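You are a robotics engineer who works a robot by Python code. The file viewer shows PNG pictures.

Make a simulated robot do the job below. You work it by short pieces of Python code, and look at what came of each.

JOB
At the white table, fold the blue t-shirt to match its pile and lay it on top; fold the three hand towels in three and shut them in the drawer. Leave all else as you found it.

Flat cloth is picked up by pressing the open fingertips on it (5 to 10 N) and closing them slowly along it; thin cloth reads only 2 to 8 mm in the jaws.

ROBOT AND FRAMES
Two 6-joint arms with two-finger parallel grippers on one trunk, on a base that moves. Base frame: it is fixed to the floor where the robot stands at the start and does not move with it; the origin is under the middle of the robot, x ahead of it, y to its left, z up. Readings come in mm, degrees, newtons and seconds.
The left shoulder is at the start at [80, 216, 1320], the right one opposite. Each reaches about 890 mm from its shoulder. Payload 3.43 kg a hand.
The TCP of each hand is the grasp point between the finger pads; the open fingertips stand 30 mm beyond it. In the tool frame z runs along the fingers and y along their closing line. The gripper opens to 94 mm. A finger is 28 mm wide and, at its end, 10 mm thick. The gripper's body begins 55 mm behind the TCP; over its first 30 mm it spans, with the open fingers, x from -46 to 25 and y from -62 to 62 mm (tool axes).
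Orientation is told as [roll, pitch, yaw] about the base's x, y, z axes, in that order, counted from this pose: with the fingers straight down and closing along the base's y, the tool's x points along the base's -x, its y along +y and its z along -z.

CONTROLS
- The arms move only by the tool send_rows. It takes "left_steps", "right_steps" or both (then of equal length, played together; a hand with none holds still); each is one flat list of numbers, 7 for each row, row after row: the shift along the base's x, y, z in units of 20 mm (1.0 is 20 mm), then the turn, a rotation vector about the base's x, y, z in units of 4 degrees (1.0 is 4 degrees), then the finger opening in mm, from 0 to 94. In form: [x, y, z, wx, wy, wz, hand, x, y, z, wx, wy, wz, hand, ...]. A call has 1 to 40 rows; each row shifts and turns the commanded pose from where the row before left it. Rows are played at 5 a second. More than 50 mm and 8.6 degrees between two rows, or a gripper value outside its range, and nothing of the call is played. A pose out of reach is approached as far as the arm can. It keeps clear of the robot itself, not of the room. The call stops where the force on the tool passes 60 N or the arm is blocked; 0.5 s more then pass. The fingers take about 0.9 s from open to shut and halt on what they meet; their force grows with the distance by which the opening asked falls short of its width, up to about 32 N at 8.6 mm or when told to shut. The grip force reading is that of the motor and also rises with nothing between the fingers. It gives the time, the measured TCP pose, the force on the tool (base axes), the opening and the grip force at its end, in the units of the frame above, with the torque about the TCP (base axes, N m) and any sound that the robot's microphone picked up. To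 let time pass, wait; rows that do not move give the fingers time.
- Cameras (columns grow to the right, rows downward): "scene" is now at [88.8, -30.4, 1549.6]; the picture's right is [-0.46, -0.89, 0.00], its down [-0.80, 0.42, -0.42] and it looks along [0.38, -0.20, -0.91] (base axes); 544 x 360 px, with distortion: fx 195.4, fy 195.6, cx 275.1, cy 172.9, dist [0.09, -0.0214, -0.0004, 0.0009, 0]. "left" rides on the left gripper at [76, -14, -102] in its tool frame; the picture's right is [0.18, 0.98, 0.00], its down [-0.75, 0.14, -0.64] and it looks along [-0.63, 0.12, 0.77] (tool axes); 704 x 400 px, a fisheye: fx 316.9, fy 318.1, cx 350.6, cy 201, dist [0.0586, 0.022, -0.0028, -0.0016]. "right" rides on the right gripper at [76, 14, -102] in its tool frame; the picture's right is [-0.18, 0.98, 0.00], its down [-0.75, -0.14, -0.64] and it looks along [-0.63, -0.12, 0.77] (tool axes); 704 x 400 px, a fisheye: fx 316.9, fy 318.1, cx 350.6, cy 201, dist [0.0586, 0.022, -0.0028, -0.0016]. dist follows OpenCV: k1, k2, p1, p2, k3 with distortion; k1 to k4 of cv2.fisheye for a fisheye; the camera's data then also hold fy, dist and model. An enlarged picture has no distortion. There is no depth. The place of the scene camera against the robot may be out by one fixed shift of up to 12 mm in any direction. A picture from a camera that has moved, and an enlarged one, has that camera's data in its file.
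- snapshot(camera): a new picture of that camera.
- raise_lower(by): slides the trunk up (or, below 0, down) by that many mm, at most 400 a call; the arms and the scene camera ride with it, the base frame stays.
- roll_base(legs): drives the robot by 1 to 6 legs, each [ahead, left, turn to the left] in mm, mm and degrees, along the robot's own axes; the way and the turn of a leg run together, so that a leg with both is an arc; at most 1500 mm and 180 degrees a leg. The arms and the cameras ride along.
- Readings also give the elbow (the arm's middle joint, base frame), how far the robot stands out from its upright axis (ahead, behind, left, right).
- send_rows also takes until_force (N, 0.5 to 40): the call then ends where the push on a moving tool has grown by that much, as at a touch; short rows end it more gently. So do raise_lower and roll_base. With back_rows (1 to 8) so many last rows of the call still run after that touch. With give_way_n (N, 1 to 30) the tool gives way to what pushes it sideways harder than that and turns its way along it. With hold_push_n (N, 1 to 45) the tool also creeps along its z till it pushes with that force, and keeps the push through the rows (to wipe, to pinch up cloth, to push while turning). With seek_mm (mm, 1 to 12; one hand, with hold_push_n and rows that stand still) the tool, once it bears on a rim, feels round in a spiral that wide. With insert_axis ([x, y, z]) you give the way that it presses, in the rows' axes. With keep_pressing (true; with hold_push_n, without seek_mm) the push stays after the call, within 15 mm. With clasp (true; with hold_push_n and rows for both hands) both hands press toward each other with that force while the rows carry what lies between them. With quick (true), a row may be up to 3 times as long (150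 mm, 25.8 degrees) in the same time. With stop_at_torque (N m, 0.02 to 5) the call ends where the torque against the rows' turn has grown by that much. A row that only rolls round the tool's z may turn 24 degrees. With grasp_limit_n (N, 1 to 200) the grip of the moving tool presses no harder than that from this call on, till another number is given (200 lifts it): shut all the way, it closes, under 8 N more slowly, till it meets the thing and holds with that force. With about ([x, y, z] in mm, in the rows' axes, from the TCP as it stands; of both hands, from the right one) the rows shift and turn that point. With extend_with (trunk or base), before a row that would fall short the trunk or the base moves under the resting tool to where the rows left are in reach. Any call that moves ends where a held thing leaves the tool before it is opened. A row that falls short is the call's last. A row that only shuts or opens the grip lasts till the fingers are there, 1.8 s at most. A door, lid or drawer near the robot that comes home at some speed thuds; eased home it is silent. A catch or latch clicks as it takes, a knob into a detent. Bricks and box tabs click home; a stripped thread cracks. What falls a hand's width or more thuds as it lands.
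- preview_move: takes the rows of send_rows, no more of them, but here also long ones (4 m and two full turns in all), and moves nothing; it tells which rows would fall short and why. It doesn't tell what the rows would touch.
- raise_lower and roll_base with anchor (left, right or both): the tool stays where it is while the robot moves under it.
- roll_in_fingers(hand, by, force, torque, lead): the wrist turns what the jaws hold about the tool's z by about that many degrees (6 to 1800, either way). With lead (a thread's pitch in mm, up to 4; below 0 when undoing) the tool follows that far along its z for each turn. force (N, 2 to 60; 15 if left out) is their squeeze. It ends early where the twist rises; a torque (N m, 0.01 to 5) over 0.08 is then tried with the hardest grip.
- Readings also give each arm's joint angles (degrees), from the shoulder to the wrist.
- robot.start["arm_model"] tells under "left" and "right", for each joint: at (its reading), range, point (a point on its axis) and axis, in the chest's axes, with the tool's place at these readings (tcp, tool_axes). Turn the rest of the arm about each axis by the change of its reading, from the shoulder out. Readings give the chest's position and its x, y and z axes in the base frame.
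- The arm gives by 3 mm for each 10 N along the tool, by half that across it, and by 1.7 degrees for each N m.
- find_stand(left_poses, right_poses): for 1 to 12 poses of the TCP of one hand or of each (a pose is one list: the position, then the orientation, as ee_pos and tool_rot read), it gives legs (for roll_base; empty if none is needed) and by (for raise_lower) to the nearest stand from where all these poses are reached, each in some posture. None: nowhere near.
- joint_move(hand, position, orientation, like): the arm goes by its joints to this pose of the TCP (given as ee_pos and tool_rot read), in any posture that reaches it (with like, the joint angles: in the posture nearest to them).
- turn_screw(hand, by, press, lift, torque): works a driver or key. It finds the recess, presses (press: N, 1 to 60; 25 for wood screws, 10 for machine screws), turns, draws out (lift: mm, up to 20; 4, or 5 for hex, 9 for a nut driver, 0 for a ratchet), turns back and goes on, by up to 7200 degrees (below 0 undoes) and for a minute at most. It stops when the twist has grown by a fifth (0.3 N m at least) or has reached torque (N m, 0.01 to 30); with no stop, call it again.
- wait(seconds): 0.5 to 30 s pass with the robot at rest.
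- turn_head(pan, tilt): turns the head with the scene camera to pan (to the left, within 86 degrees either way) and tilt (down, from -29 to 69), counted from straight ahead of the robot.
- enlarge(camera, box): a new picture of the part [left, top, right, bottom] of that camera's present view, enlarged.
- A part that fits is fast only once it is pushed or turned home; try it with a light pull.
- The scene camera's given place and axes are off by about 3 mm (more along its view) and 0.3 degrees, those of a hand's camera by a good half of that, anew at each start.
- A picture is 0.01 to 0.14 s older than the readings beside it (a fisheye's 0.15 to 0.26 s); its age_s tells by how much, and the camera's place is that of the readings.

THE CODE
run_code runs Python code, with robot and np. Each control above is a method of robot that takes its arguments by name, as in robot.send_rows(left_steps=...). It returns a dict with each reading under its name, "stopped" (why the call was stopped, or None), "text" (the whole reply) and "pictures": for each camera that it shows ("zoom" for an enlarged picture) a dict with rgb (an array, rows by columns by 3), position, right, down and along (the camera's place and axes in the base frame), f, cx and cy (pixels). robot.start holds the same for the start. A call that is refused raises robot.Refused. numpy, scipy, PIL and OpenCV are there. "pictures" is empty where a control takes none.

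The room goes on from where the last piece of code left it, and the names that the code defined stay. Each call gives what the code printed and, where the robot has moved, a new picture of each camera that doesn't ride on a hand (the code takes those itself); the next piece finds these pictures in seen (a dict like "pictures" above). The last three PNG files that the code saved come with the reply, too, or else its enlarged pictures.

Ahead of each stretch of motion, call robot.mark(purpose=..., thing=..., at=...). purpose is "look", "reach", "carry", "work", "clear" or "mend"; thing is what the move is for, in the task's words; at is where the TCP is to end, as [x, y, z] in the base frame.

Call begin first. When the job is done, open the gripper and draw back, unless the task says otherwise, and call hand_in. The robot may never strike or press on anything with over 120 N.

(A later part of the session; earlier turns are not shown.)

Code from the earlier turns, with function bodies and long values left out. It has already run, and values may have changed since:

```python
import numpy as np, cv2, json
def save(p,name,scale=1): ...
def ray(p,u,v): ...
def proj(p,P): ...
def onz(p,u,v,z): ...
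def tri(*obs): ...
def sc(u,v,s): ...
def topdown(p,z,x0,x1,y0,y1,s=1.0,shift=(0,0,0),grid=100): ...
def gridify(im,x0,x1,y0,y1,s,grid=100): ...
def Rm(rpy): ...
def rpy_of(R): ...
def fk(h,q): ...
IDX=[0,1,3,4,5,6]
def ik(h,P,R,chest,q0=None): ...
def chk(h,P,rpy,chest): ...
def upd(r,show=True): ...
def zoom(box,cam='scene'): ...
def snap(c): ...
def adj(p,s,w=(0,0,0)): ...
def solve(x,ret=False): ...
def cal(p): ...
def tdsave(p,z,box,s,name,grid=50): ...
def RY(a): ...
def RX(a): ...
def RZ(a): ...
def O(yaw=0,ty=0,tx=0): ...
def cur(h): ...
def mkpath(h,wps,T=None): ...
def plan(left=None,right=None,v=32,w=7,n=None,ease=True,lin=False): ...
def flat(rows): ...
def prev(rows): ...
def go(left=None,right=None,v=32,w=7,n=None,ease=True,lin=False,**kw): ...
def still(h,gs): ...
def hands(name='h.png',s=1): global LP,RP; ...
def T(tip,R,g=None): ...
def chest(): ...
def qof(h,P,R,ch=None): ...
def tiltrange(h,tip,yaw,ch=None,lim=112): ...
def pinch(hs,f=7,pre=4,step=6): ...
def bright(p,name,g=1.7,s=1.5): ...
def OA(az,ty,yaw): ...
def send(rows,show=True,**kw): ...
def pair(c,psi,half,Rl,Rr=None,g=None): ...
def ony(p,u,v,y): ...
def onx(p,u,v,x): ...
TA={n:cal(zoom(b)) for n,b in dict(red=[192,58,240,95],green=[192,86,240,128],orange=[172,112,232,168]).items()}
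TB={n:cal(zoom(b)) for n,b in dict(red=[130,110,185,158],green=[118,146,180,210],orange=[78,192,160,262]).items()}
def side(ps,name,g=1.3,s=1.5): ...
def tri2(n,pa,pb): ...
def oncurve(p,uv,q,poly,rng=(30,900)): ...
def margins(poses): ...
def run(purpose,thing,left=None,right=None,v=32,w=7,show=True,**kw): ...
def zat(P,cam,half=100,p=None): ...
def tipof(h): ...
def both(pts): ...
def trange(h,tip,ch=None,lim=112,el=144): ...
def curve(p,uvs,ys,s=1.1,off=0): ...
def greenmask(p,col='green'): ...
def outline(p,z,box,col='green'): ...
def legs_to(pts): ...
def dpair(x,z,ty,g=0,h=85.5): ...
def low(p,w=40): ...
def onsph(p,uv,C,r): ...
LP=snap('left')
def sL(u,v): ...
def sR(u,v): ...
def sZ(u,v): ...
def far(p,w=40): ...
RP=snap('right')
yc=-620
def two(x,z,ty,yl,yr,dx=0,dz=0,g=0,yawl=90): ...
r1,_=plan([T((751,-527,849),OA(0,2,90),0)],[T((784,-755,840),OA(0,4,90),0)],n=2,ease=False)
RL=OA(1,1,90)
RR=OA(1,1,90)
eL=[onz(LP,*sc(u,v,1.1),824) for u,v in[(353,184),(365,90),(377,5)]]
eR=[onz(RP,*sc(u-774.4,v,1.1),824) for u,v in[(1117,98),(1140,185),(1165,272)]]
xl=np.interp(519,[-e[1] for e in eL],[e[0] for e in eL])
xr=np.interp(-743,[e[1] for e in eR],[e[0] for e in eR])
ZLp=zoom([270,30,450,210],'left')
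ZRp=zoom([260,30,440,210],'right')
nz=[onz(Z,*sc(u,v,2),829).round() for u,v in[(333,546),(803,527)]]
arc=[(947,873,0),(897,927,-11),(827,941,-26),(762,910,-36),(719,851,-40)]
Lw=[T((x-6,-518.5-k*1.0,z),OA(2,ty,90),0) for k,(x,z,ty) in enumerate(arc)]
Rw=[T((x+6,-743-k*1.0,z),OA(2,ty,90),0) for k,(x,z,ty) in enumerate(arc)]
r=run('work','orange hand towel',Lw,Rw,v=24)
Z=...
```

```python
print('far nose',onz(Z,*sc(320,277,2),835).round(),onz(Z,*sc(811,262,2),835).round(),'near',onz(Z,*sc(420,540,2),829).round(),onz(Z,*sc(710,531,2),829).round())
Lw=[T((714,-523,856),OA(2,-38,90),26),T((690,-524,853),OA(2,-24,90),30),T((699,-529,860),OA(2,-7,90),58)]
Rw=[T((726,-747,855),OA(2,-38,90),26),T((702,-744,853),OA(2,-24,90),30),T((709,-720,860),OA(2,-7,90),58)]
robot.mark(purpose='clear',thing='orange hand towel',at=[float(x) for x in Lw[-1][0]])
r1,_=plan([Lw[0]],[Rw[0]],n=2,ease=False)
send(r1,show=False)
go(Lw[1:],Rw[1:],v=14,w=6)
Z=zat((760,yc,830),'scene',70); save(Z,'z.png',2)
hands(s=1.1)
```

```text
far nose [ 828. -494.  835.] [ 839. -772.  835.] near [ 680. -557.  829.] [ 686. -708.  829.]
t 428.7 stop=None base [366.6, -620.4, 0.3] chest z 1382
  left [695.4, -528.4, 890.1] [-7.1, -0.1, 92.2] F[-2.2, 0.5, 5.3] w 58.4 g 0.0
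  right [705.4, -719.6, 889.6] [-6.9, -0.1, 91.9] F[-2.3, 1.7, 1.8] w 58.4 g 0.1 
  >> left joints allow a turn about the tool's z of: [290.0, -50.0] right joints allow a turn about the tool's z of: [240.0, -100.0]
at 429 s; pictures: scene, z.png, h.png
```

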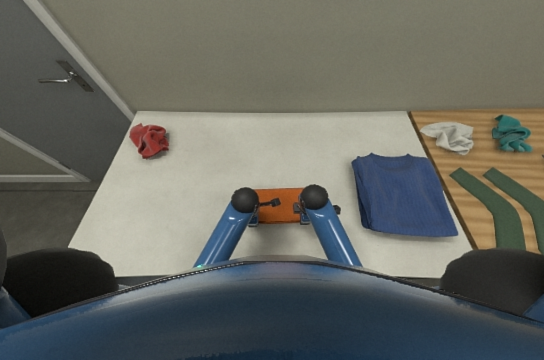

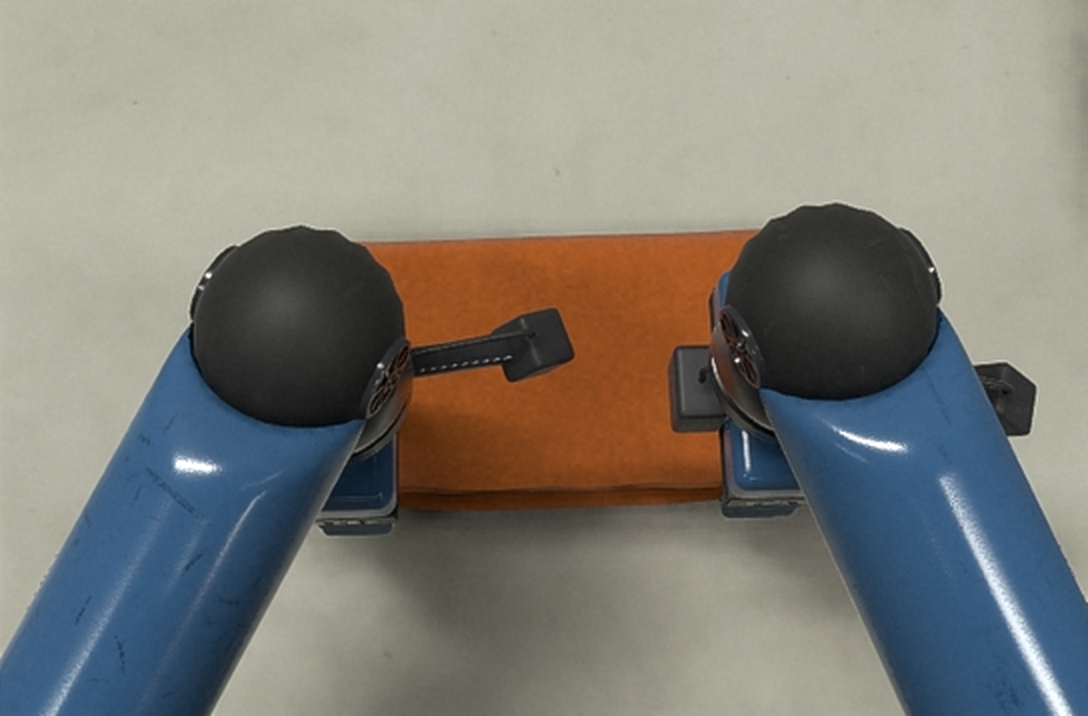

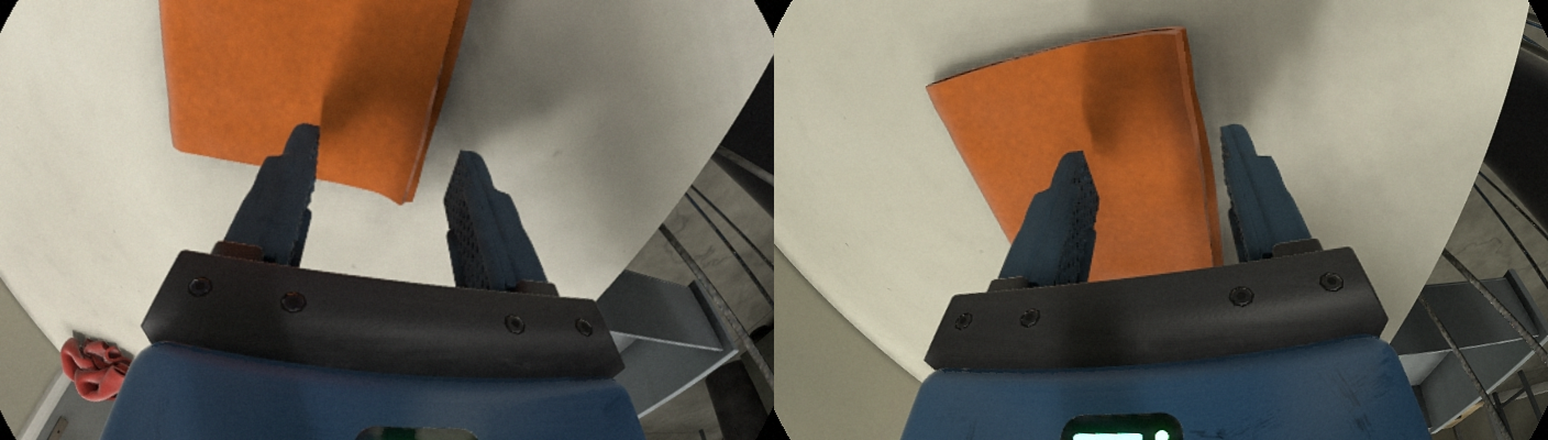

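```python
nl=[onz(LP,*sc(u,v,1.1),829) for u,v in[(413,200),(440,110),(470,10)]]; nr=[onz(RP,*sc(u-774.4,v,1.1),829) for u,v in[(1186,28),(1208,140),(1222,262)]]
print(np.round(nl),np.round(nr))
xl=np.interp(529,[-e[1] for e in nl],[e[0] for e in nl]); xr=np.interp(-718,[e[1] for e in nr],[e[0] for e in nr]); print(xl,xr)
RL=OA(2,-9,90); RR=OA(2,-9,90)
robot.mark(purpose='reach',thing='orange hand towel',at=[float(xl+19),-529.,860.])
go([T((xl+23,-529,831),RL,58)],[T((xr+23,-717,831),RR,58)],n=3,ease=False,show=False)
pinch(['left','right'],7,pre=3,step=8)
hands(s=1.1)
```

```text
[[ 679. -491.  829.]
 [ 680. -547.  829.]
 [ 681. -596.  829.]] [[ 694. -770.  829.]
 [ 689. -713.  829.]
 [ 686. -622.  829.]]
679.6129255001888 689.4064453547333
t 438.6 stop=None base [366.6, -620.4, 0.3] chest z 1382
  left [697.8, -529.6, 857.9] [-9.1, 0.0, 91.9] F[-0.3, 1.3, 8.7] w 10.8 g 31.5
  right [708.8, -717.2, 856.8] [-9.4, -0.2, 91.9] F[-2.1, 2.5, 6.7] w 12.0 g 31.6 
  >> left joints allow a turn about the tool's z of: [290.0, -50.0] right joints allow a turn about the tool's z of: [230.0, -100.0]
at 439 s; pictures: scene, h.png
```

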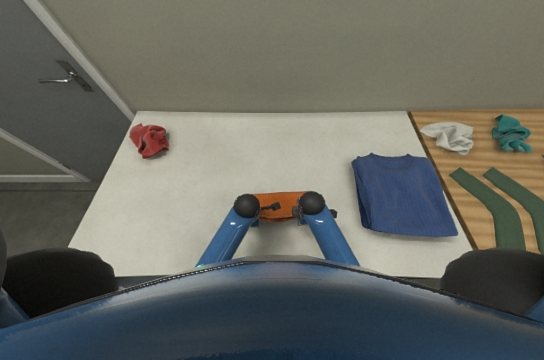

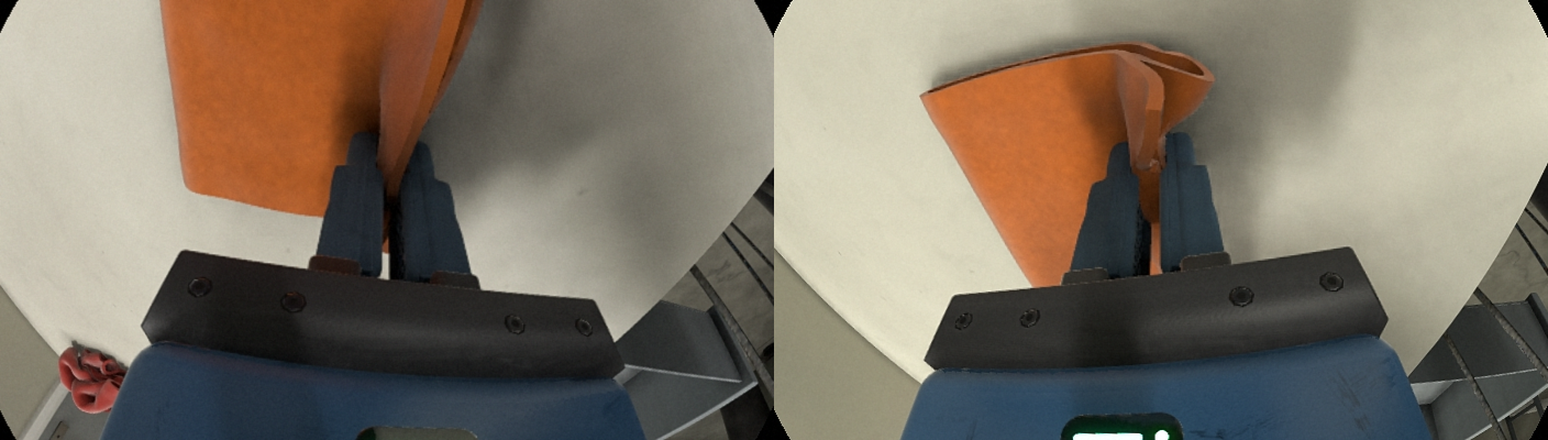

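```python
arc=[(716,860,-12,8),(752,925,-20,4),(792,975,-28,0)]
Lw=[T((x-d/2,-529.5,z),OA(d/4,ty,90),0) for x,z,ty,d in arc]
Rw=[T((x+d/2,-717.3,z),OA(d/4,ty,90),0) for x,z,ty,d in arc]
r=run('carry','orange hand towel',Lw,Rw,v=22)
hands(s=1.1)
```

```text
10 rows: every row is in reach
t 441.0 stop=None base [366.6, -620.4, 0.3] chest z 1382
  left [778.2, -529.5, 1000.4] [-27.8, -0.2, 90.0] F[-1.2, 0.4, 2.2] w 10.0 g 31.7
  right [777.3, -717.5, 999.7] [-27.8, 0.1, 90.2] F[-2.7, 1.2, 0.4] w 11.2 g 30.2 
  >> left joints allow a turn about the tool's z of: [280.0, -60.0] right joints allow a turn about the tool's z of: [240.0, -100.0]
at 442 s; pictures: scene, h.png
```

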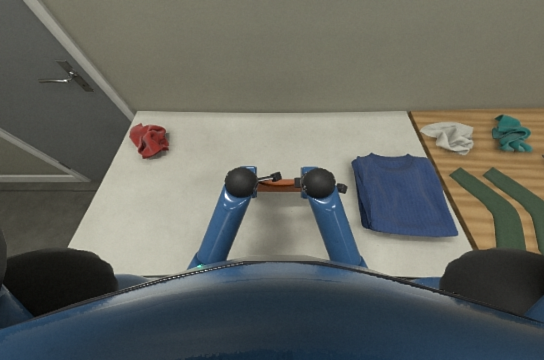

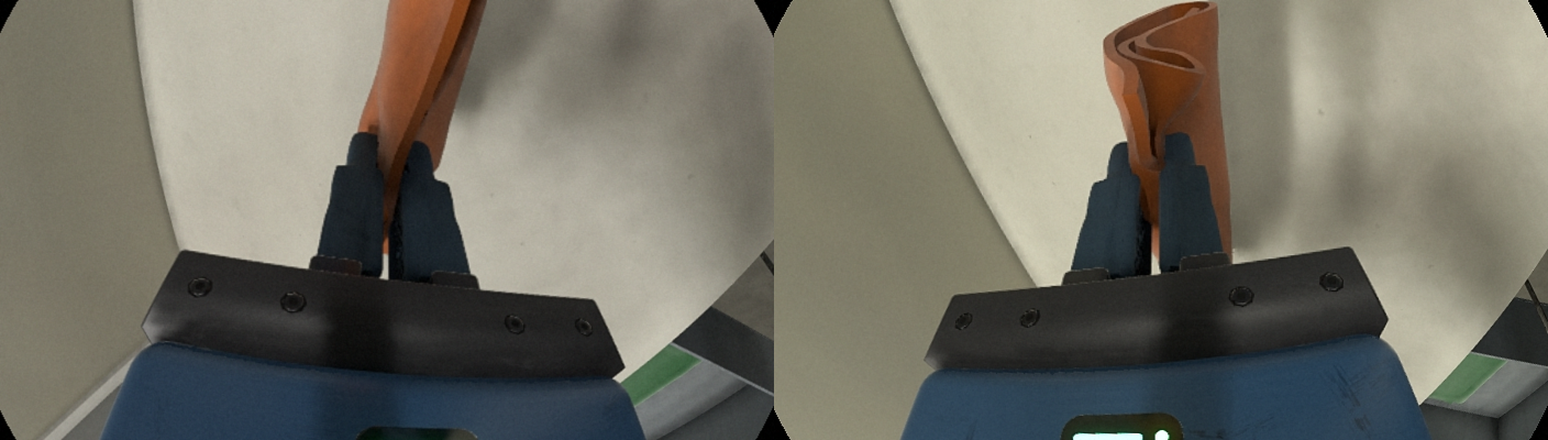

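```python
lg=legs_to([(-50,-585,0),(-90,-140,0)]); print(lg)
robot.mark(purpose='carry',thing='orange hand towel',at=[322,-49,1000])
r=robot.roll_base(legs=lg); upd(r)
Z=zat((380,-150,700),'scene',70); save(Z,'z.png',2); hands(s=1.1)
```

```text
[[np.float64(-416.5), np.float64(36.5), -0.3], [np.float64(-40.0), np.float64(445.0), 0]]
t 447.4 stop=None base [-94.4, -141.6, -0.1] chest z 1382
  left [317.2, -55.0, 1000.1] [-27.8, -0.3, 89.6] F[-3.0, -0.9, 3.0] w 10.0 g 31.5
  right [315.6, -243.0, 999.3] [-27.7, 0.1, 89.8] F[-3.3, 2.3, 2.1] w 11.2 g 30.0
at 448 s; pictures: scene, z.png, h.png
```

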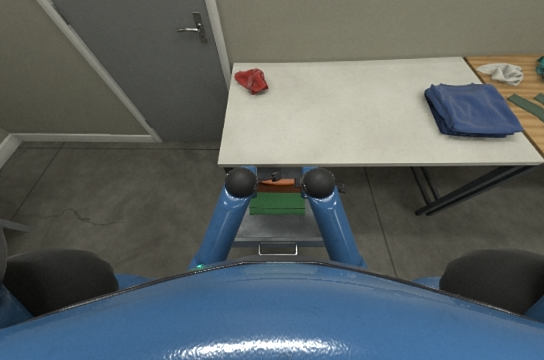

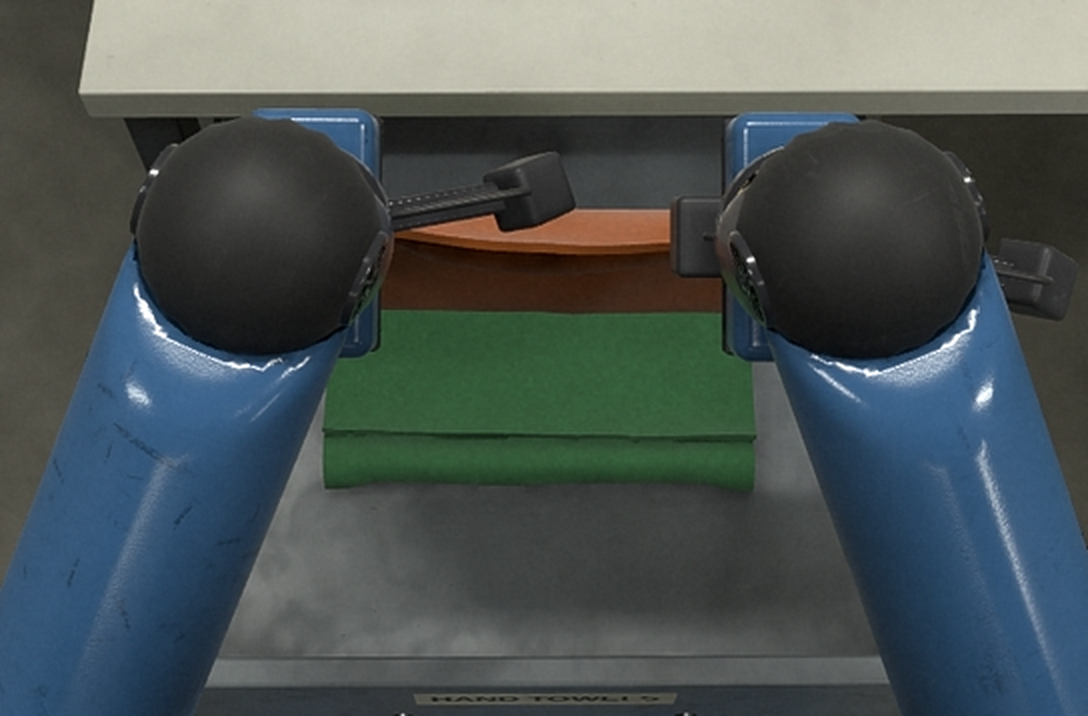

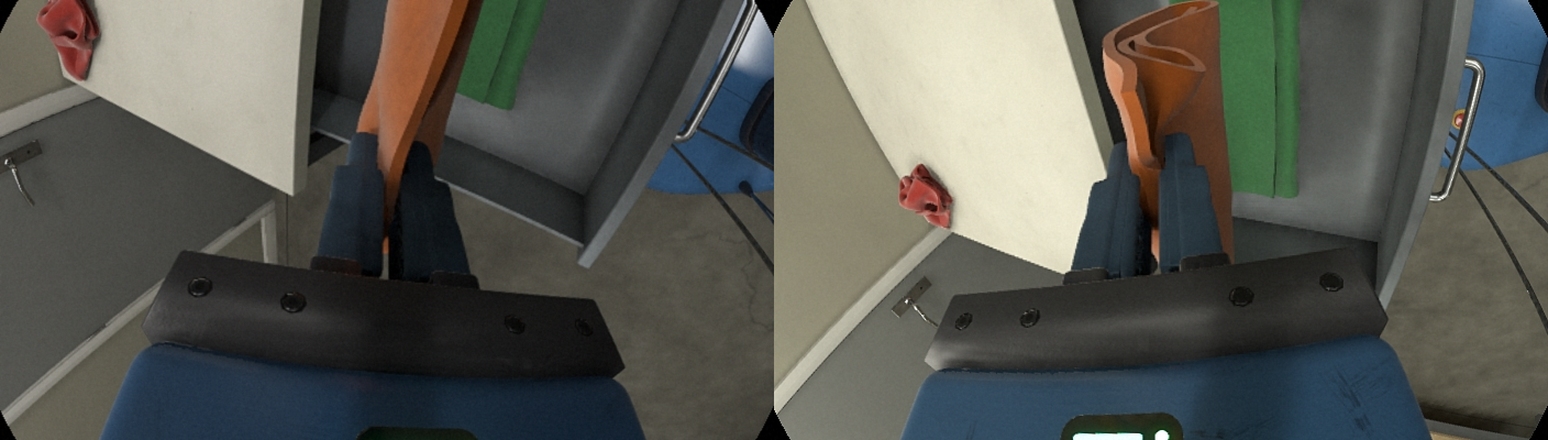

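```python
gl=onz(Z,*sc(325,486,2),671); gr=onz(Z,*sc(753,489,2),671); print(gl,gr,onz(RP,*sc(1298-774.4,196,1.1),671),onz(LP,*sc(511,108,1.1),671))
yD=(gl[1]+gr[1])/2+1; x0=(gl[0]+gr[0])/2-307; print(yD,x0)
def dpair(x,z,ty,g=0): return T((x+x0,yD+103,z),OA(0,ty,90),g),T((x+x0,yD-84.8,z),OA(0,ty,90),g)
pts=[dpair(400,890,-28),dpair(452,808,-30),dpair(441,770,-32),dpair(402,731,-28),dpair(364,701,-15)]
r=run('carry','orange hand towel',*both(pts),v=24)
hands(s=1.1); Z=zat((400,-150,680),'scene',60); save(Z,'z.png',2)
```

```text
[306.47243251 -11.14208905 671.        ] [ 304.57169571 -281.95979723  671.        ] [311.12218296  -8.44824469 671.        ] [308.52169355 -10.78866923 671.        ]
-145.55094314190944 -1.4779358881985445
16 rows: every row is in reach
t 451.8 stop=None base [-94.4, -141.4, -0.1] chest z 1382
  left [354.8, -41.4, 729.8] [-15.1, 0.2, 90.0] F[-1.3, -0.6, 5.2] w 10.0 g 31.0
  right [354.3, -229.1, 730.3] [-15.2, 0.1, 90.0] F[-2.1, 2.0, 1.4] w 11.2 g 29.0 
  >> left joints allow a turn about the tool's z of: [280.0, -60.0] right joints allow a turn about the tool's z of: [230.0, -100.0]
at 452 s; pictures: scene, h.png, z.png
```

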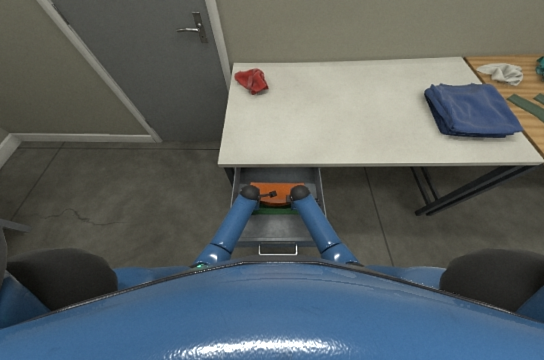

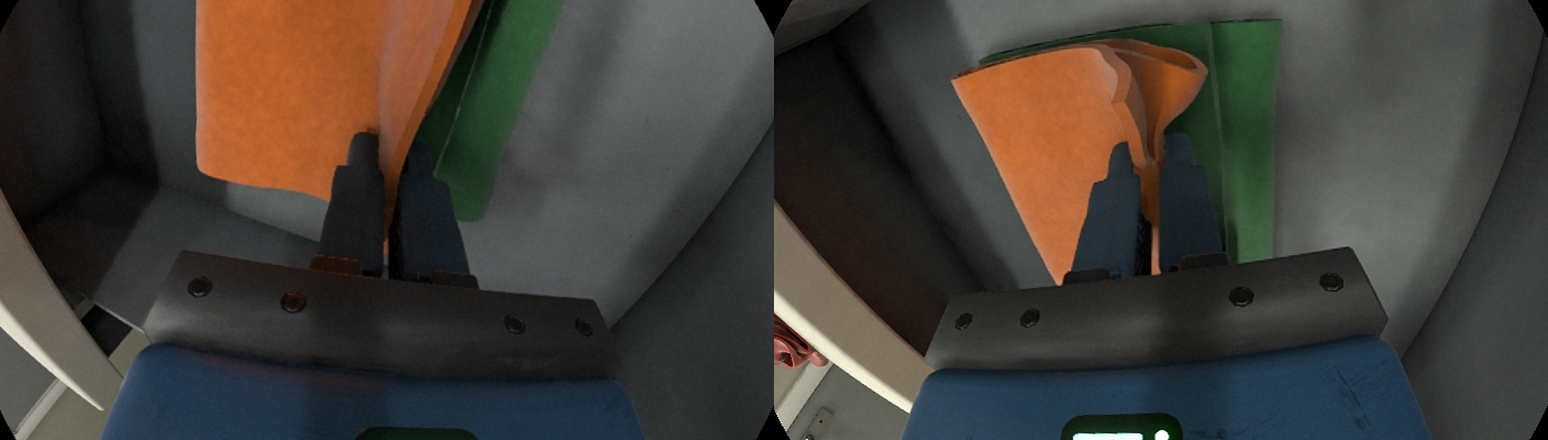

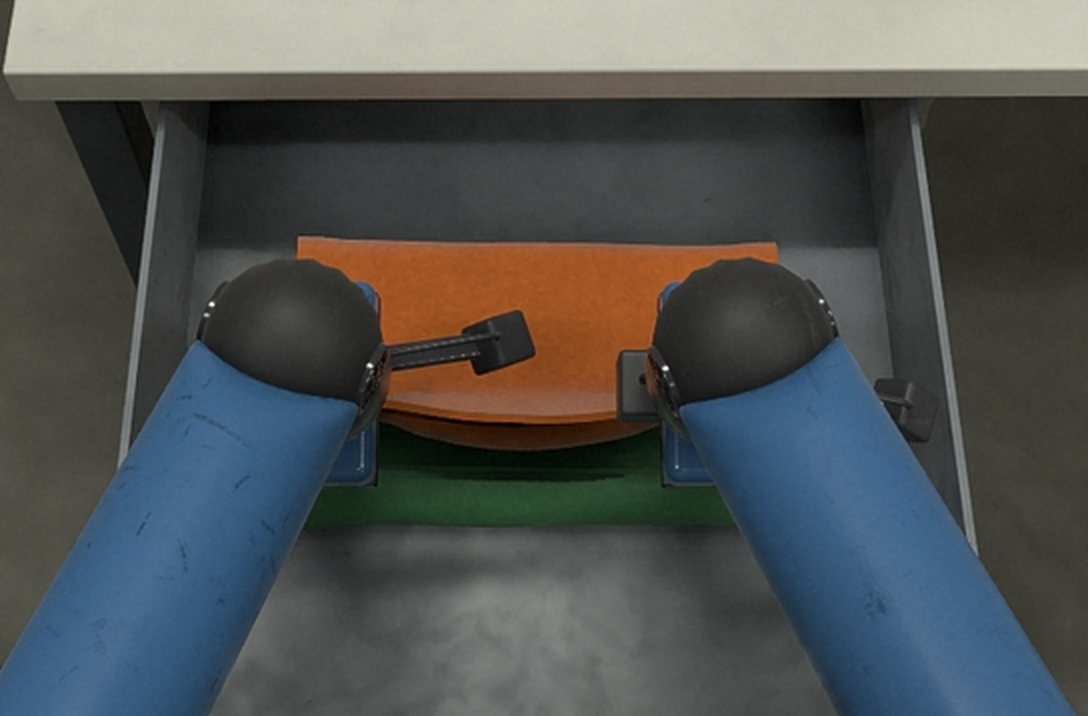

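```python
robot.mark(purpose='clear',thing='orange hand towel',at=[330,-43,900])
r1,_=plan(*both([dpair(345,699,-13,48)]),n=3,ease=False); send(r1,show=False)
go(*both([dpair(318,702,-12,48),dpair(308,740,-14,48),dpair(330,880,-28,48)]),v=24)
hands(s=1.1); Z=zat((400,-150,680),'scene',60); save(Z,'z.png',2)
```

```text
t 455.8 stop=None base [-94.4, -141.4, -0.1] chest z 1382
  left [314.5, -42.7, 906.5] [-27.9, 0.1, 89.9] F[-1.5, 0.9, 3.9] w 48.0 g 0.1
  right [314.6, -230.5, 906.3] [-28.0, 0.0, 90.2] F[-2.9, 3.2, -0.8] w 48.0 g 0.0 
  >> left joints allow a turn about the tool's z of: [280.0, -50.0] right joints allow a turn about the tool's z of: [230.0, -100.0]
at 456 s; pictures: scene, h.png, z.png
```

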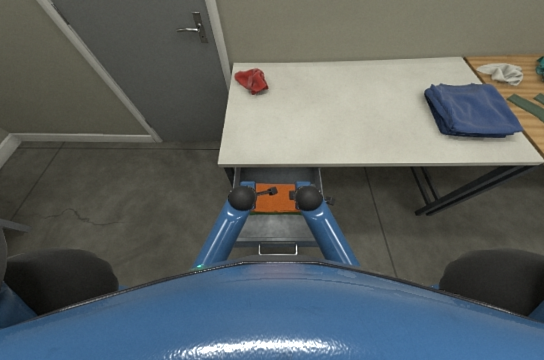

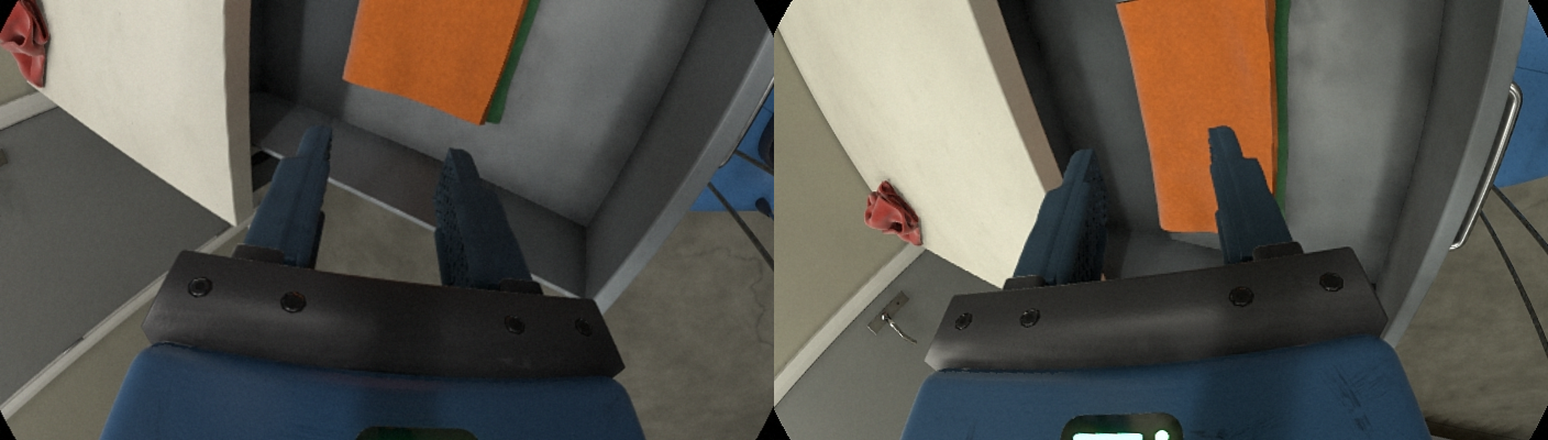

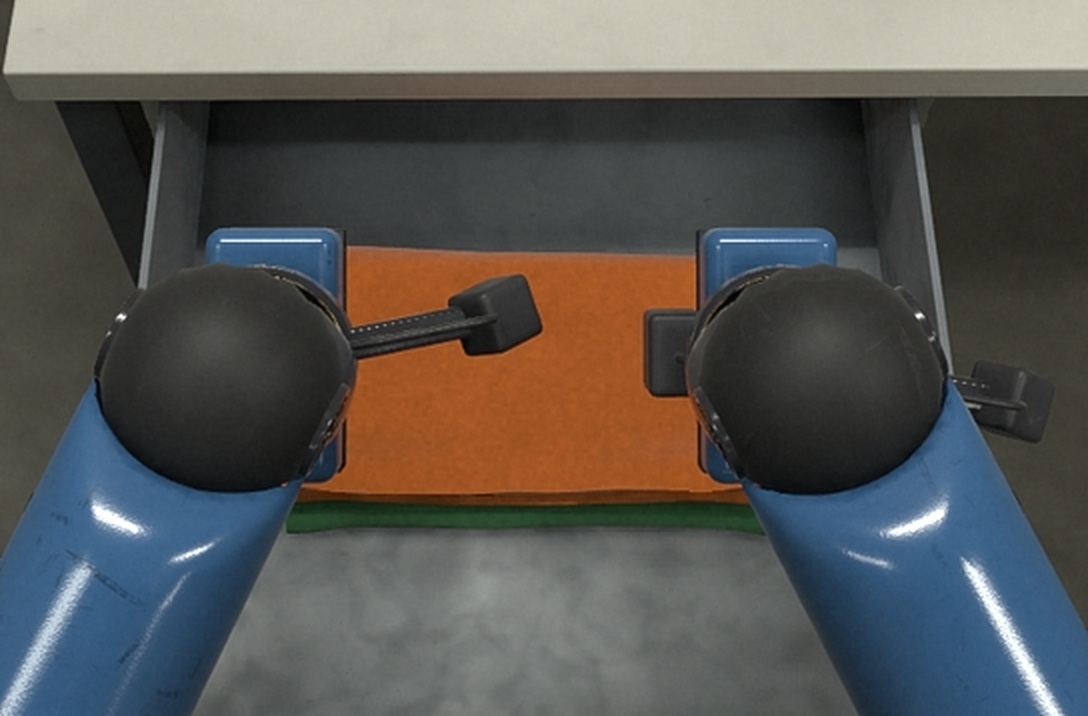

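```python
RS=zat((1100,0,850),'scene',24); RR_=zoom([60,140,160,240],'right')
side([RS,RR_],'a.png',1.3,1.4)
side([TA['red'],TB['red']],'b.png',1.2,1.5)
print(RS['position'],TA['red']['position'],TB['red']['position'],RR_['position'])
```

```text
[ 1.07547644e+00 -1.43539005e+02  1.60708733e+03] [ -16.12452356 -376.33900494 1606.68733082] [ 427.57547644 -596.73900494 1606.88733082] [ 254.3 -307.   989.5]
at 456 s; pictures: a.png, b.png
```

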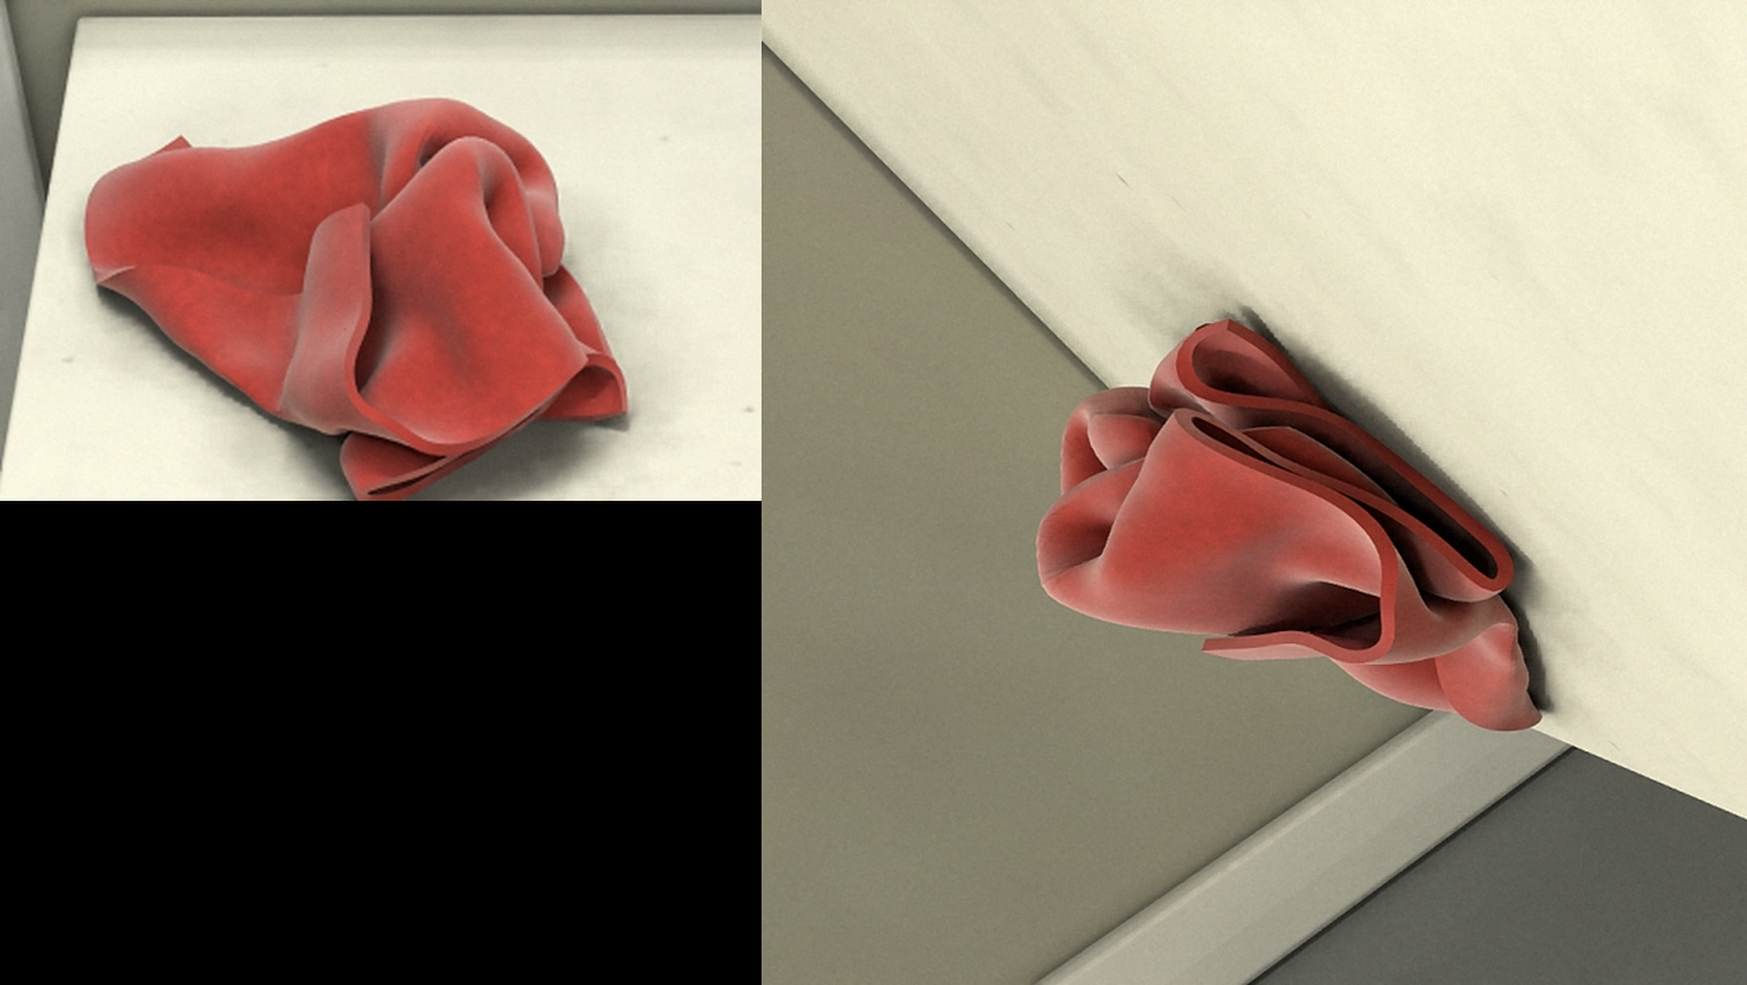

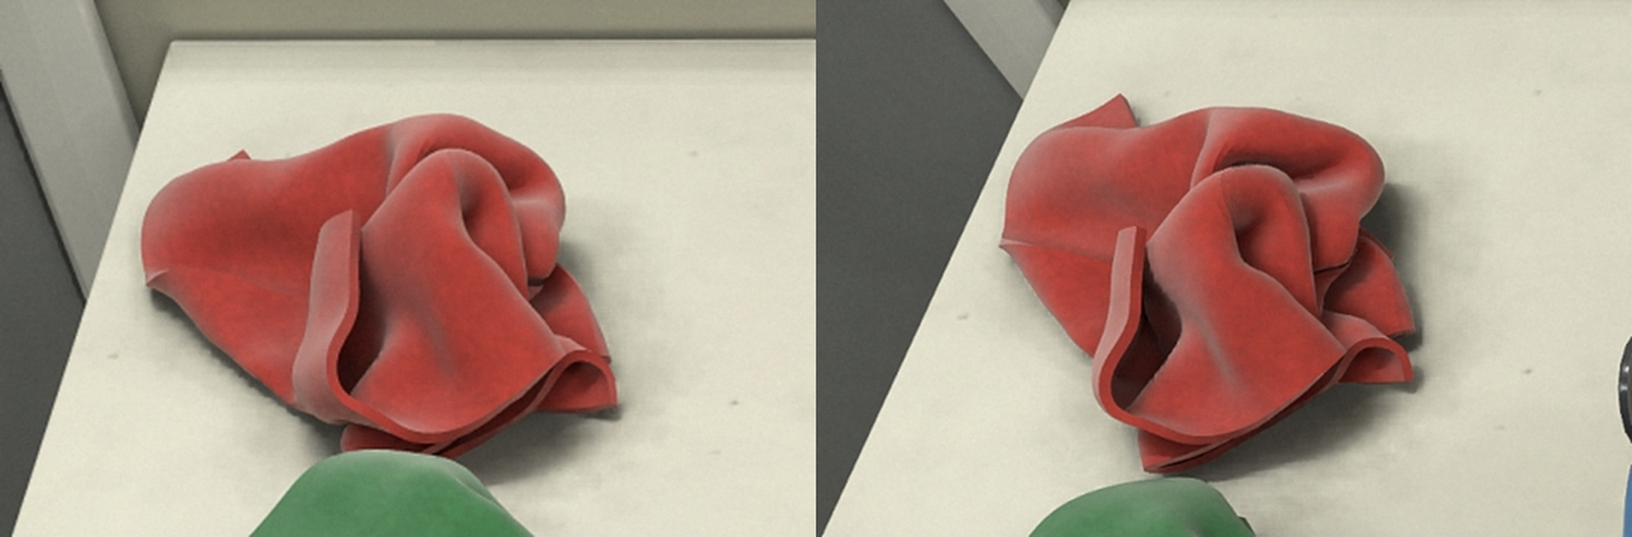

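```python
lg=legs_to([(-55,-580,0),(358,-588,0)]); print(lg)
robot.mark(purpose='reach',thing='red hand towel',at=[767,-489,906])
r=robot.roll_base(legs=lg); upd(r)
RS2=zat((1070,0,860),'scene',22); side([RS,RS2],'b.png',1.2,1.5)
```

```text
[[np.float64(39.8), np.float64(-438.6), 0.1], [np.float64(413.0), np.float64(-8.0), 0]]
t 462.2 stop=None base [356.4, -589.4, -0.0] chest z 1382
  left [764.9, -485.9, 906.7] [-28.0, 0.1, 90.3] F[-0.5, 1.4, 3.8] w 48.0 g 0.1
  right [766.1, -674.0, 906.7] [-28.1, -0.3, 90.6] F[-0.7, 1.5, 1.1] w 48.0 g 0.1
at 462 s; pictures: scene, b.png
```

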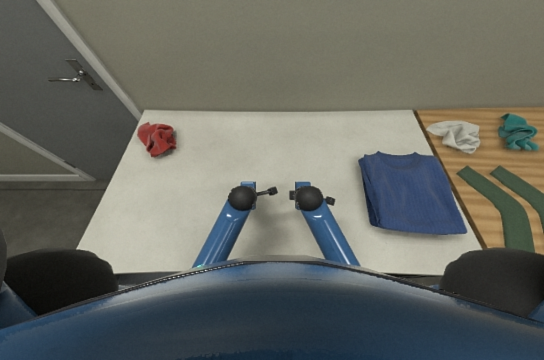

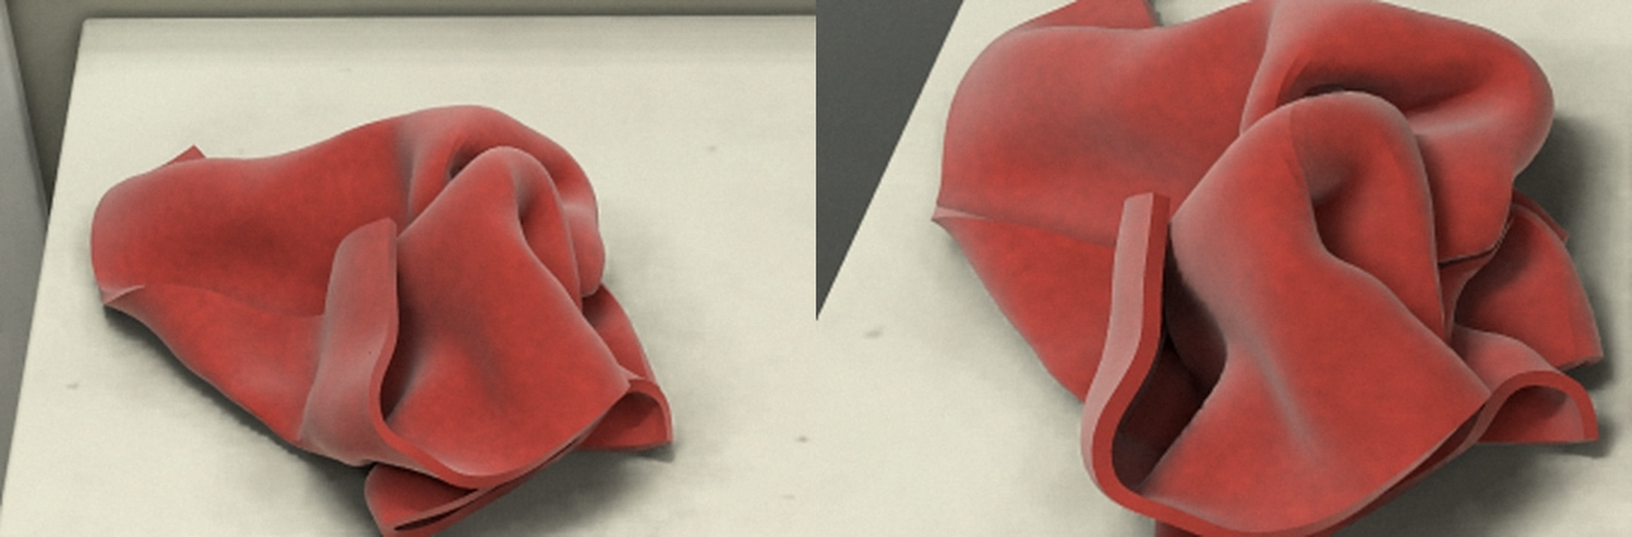

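```python
def s1(u,v): return sc(u,v,1.5)
def s2(u,v): return sc(u-816,v,1.5)
def s3(u,v): return sc(u-761.6,v,1.4)
print('R1',tri((RS,*s1(390,221)),(RS2,*s2(1161,195)),(RR_,*s3(1205,646))))
print('short',tri((RS,*s1(342,240)),(RS2,*s2(1127,198))))
p1=[s1(*p) for p in [(391,221),(394,280),(393,330),(376,380),(380,420),(430,462),(480,485)]]
for p in [(1158,240),(1153,300),(1143,345),(1112,400),(1102,450),(1118,495),(1200,528)]: print('long',oncurve(RS2,s2(*p),RS,p1,rng=(700,1500)))
print('ridge',tri((RS,*s1(398,238)),(RS2,*s2(1170,225))),tri((RS,*s1(500,147)),(RS2,*s2(1340,92))),'dent',tri((RS,*s1(455,320)),(RS2,*s2(1232,340))))
```

```text
R1 (array([1067.8,   -1.5,  891.4]), [0.7, 0.5, 0.6])
short (array([1077.1,   16.9,  878.8]), [1.0, 1.0])
long (array([1055.2,   -3.3,  888.9]), np.float64(0.1))
long (array([1039.5,   -4.2,  883.7]), np.float64(0.0))
long (array([1026.6,   -4.5,  881.4]), np.float64(0.1))
long (array([1008.5,   -2.5,  881.7]), np.float64(0.1))
long (array([ 9.969e+02, -6.000e-01,  8.759e+02]), np.float64(0.1))
long (array([986.8,  -4.8, 870.3]), np.float64(0.1))
long (array([986.5, -18.7, 856.4]), np.float64(0.1))
ridge (array([1059.8,   -5.3,  889.9]), [0.3, 0.3]) (array([1103.1,  -38.8,  893.9]), [0.9, 0.9]) dent (array([1030.1,  -25.4,  879.6]), [0.4, 0.4])
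at 462 s; pictures: none, as the robot has not moved
```

```python
def frame(a,n,s=1):
    a=np.array(a,float); a/=np.linalg.norm(a); y=s*(np.array(n,float)-a*(a@n)); y/=np.linalg.norm(y); return np.c_[np.cross(y,a),y,a]
nR=np.array([-.21,.62,.75]); aR=np.array([.42,.67,-.60])
for s in (1,-1):
    RO=frame(aR,nR,s); nO=RO[:,1]*s; eR0=np.array([1031,-4.5,882.])
    for d in (-30,22):
        P,R,_=low(eR0-6*nO+d*RO[:,2],34); q,er,pts=qof('left',P,R); print(s,d,P.round(),q[IDX].round(),round(er,1),'cam',(P+R@np.array([76,-14,-102])).round())
```

```text
1 -30 [1004.  -37.  926.] [ 22.  28.  64. -37. -51. -10.] 0.0 cam [ 895. -101.  947.]
1 22 [1026.   -2.  894.] [ 25.  37.  42. -43. -40.  -1.] 0.0 cam [917. -66. 915.]
-1 -30 [1004.  -37.  926.] [ 22.  28.  64. -37. -51. 170.] 0.0 cam [1026. -111. 1028.]
-1 22 [1026.   -2.  894.] [ 25.  36.  45. -38. -41. 172.] 8.8 cam [1048.  -76.  997.]
at 462 s; pictures: none, as the robot has not moved
```

```python
RO=frame(aR,nR,1); nO=RO[:,1]
Lw=[T((880,-300,945),OA(25,-40,-10),40),T((985,-90,945),OA(52,-52,-105),34),low(eR0-6*nO-24*RO[:,2],34)]
Rw=[T((810,-715,920),OA(25,-36,58),44),T((840,-765,970),OA(58,-46,18),40),T((845,-775,980),OA(70,-50,5),40)]
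rows,poses=plan(Lw,Rw,v=32,w=8); t=prev(rows); margins(poses)
print(rpy_of(RO),rpy_of(OA(52,-52,-105)))
```

```text
28 rows: every row is in reach
left min [-25. -14.  62. -37. -89. -65.] max [ 22.  28. 125. -12. -50. 110.] err 0.0 at 26 elbow z 1018
right min [ -27.  -15.  110.  -11. -108.  -81.] max [ 22.   6. 127.  54. -78. -64.] err 0.0 at 1 elbow z 1018
[ 48.51506588 -24.14723791 -12.19539359] [ 51.03246088  11.76816817 -47.36748839]
at 462 s; pictures: scene
```

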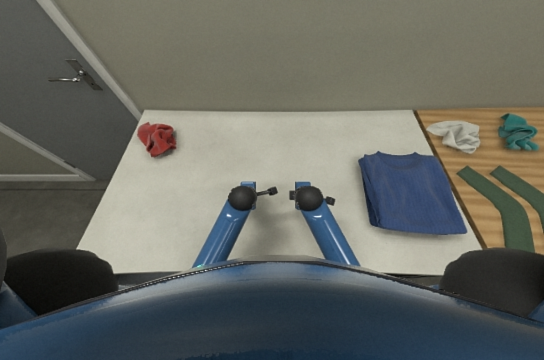

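```python
Lw=[T((880,-300,940),OA(25,-38,22),40),T((985,-90,940),OA(52,-50,-48),34),low(eR0-6*nO-24*RO[:,2],34)]
r=run('reach','red hand towel',Lw,Rw,v=32,w=8)
LP=snap('left'); ZL=zat(eR0,'left',110); Z=zat((1040,-10,880),'scene',22); side([Z,ZL],'a.png',1.2,1.3)
```

```text
19 rows: every row is in reach
t 466.5 stop=None base [356.5, -589.4, -0.0] chest z 1382
  left [1006.4, -33.2, 921.5] [48.6, -24.2, -12.4] F[-0.7, -0.6, 4.1] w 34.4 g 0.1
  right [838.0, -797.1, 998.9] [-5.7, -49.8, 77.6] F[-1.1, 2.4, -1.7] w 39.2 g 0.0 
  >> left joints allow a turn about the tool's z of: [160.0, -180.0] right joints allow a turn about the tool's z of: [240.0, -90.0]
at 466 s; pictures: scene, a.png
```

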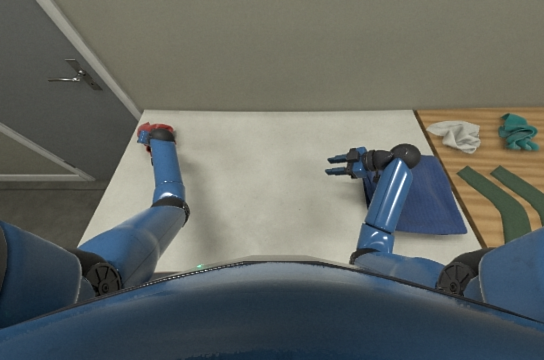

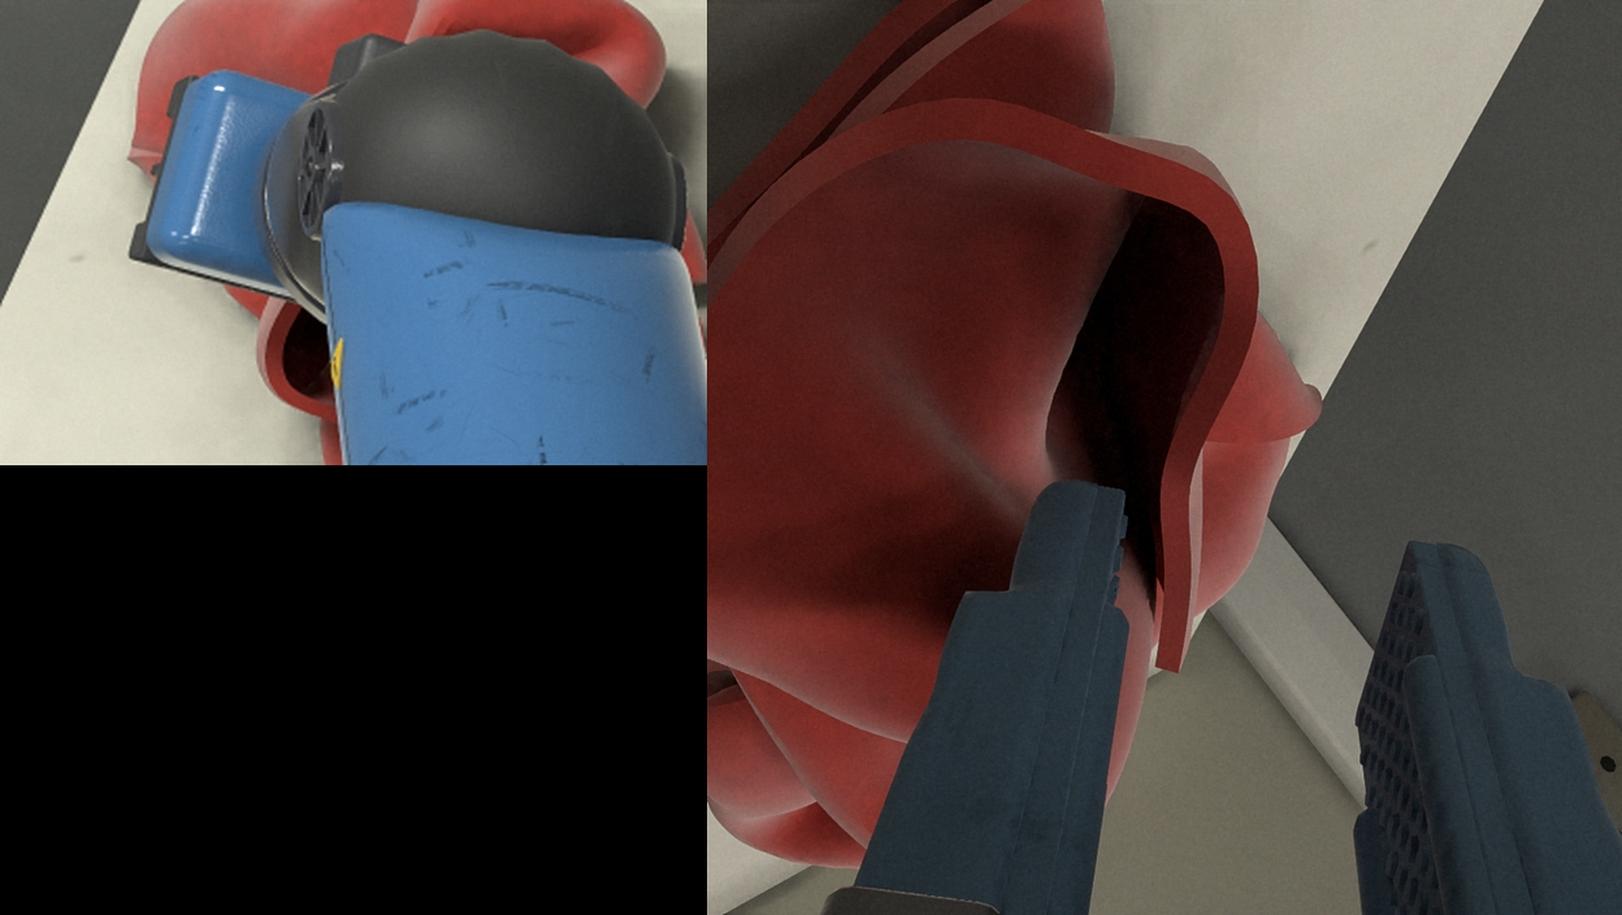

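```python
def sL(u,v): return sc(u-707.2,v,1.3)
P,R=cur('left')
X,e=tri((ZL,*sL(1168,670)),(RS,*s1(390,221)),(RS2,*s2(1161,195))); print('R1',X,e,(R.T@(X-P)).round(1))
for p in [(1178,600),(1176,520),(1185,440),(1225,350),(1241,280)]:
    X,e=oncurve(ZL,sL(*p),RS,p1,rng=(60,300)); print('edge',X,e,(R.T@(X-P)).round(1))
X,e=tri((ZL,*sL(1047,440)),(RS2,*s2(1226,350))); print('dent',X,e,(R.T@(X-P)).round(1))
for p in [(1075,490),(1125,545),(1150,600)]:
    X,e=oncurve(ZL,sL(*p),RS2,[s2(*q) for q in [(1226,350),(1215,315),(1185,275),(1170,230),(1200,180)]],rng=(60,300)); print('ridge',X,e,(R.T@(X-P)).round(1))
```

```text
R1 [1067.    -2.2  892.3] [0.3, 0.7, 0.4] [-35.9  -7.5  64.3]
edge [1047.7   -4.   889.1] 0.2 [-17.8  -7.9  56.8]
edge [1034.1   -4.3  882.8] 0.2 [ -3.2 -10.3  54.6]
edge [1021.8   -3.2  878. ] 0.1 [ 10.  -10.8  53. ]
edge [ 1.0071e+03 -2.0000e-01  8.7620e+02] 0.2 [24.4 -7.6 49.9]
edge [ 9.965e+02 -5.000e-01  8.746e+02] 0.1 [34.4 -7.2 46.1]
dent [1044.6   -7.4  856.7] [0.1, 0.1] [ -2.4 -32.   72.8]
ridge [1055.1   -2.4  861. ] 0.1 [-12.6 -27.2  78. ]
ridge [1068.9    7.3  867.7] 0.0 [-25.7 -17.9  86.4]
ridge [1065.7    2.6  880.3] 2.9 [-28.9 -12.1  74.2]
at 466 s; pictures: none, as the robot has not moved
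```

```python
P1=P+R@np.array([-4,-1.5,49]); P2=P1+R@np.array([0,-6,0])
robot.mark(purpose='reach',thing='red hand towel',at=[float(x) for x in P2])
rows,_=plan([(P1,R,34)],v=16)
cl=np.array([list((P2-P1)/40)+[0,0,0,17],list((P2-P1)/40)+[0,0,0,0],[0,0,0,0,0,0,0]])
send({'left':np.r_[rows['left'],cl]})
ZL=zoom([250,20,470,240],'left'); side([ZL],'a.png',1.2,1.1)
```

```text
t 468.5 stop=None base [356.5, -589.4, -0.0] chest z 1382
  left [1032.6, -6.4, 888.4] [48.7, -24.3, -12.3] F[-0.8, 1.9, 4.5] w 2.8 g 32.4
  right [838.0, -796.8, 998.9] [-5.8, -49.8, 77.6] F[-0.2, 2.1, -1.7] w 39.2 g 0.1 
  >> left joints allow a turn about the tool's z of: [170.0, -170.0]
at 468 s; pictures: scene, a.png
```

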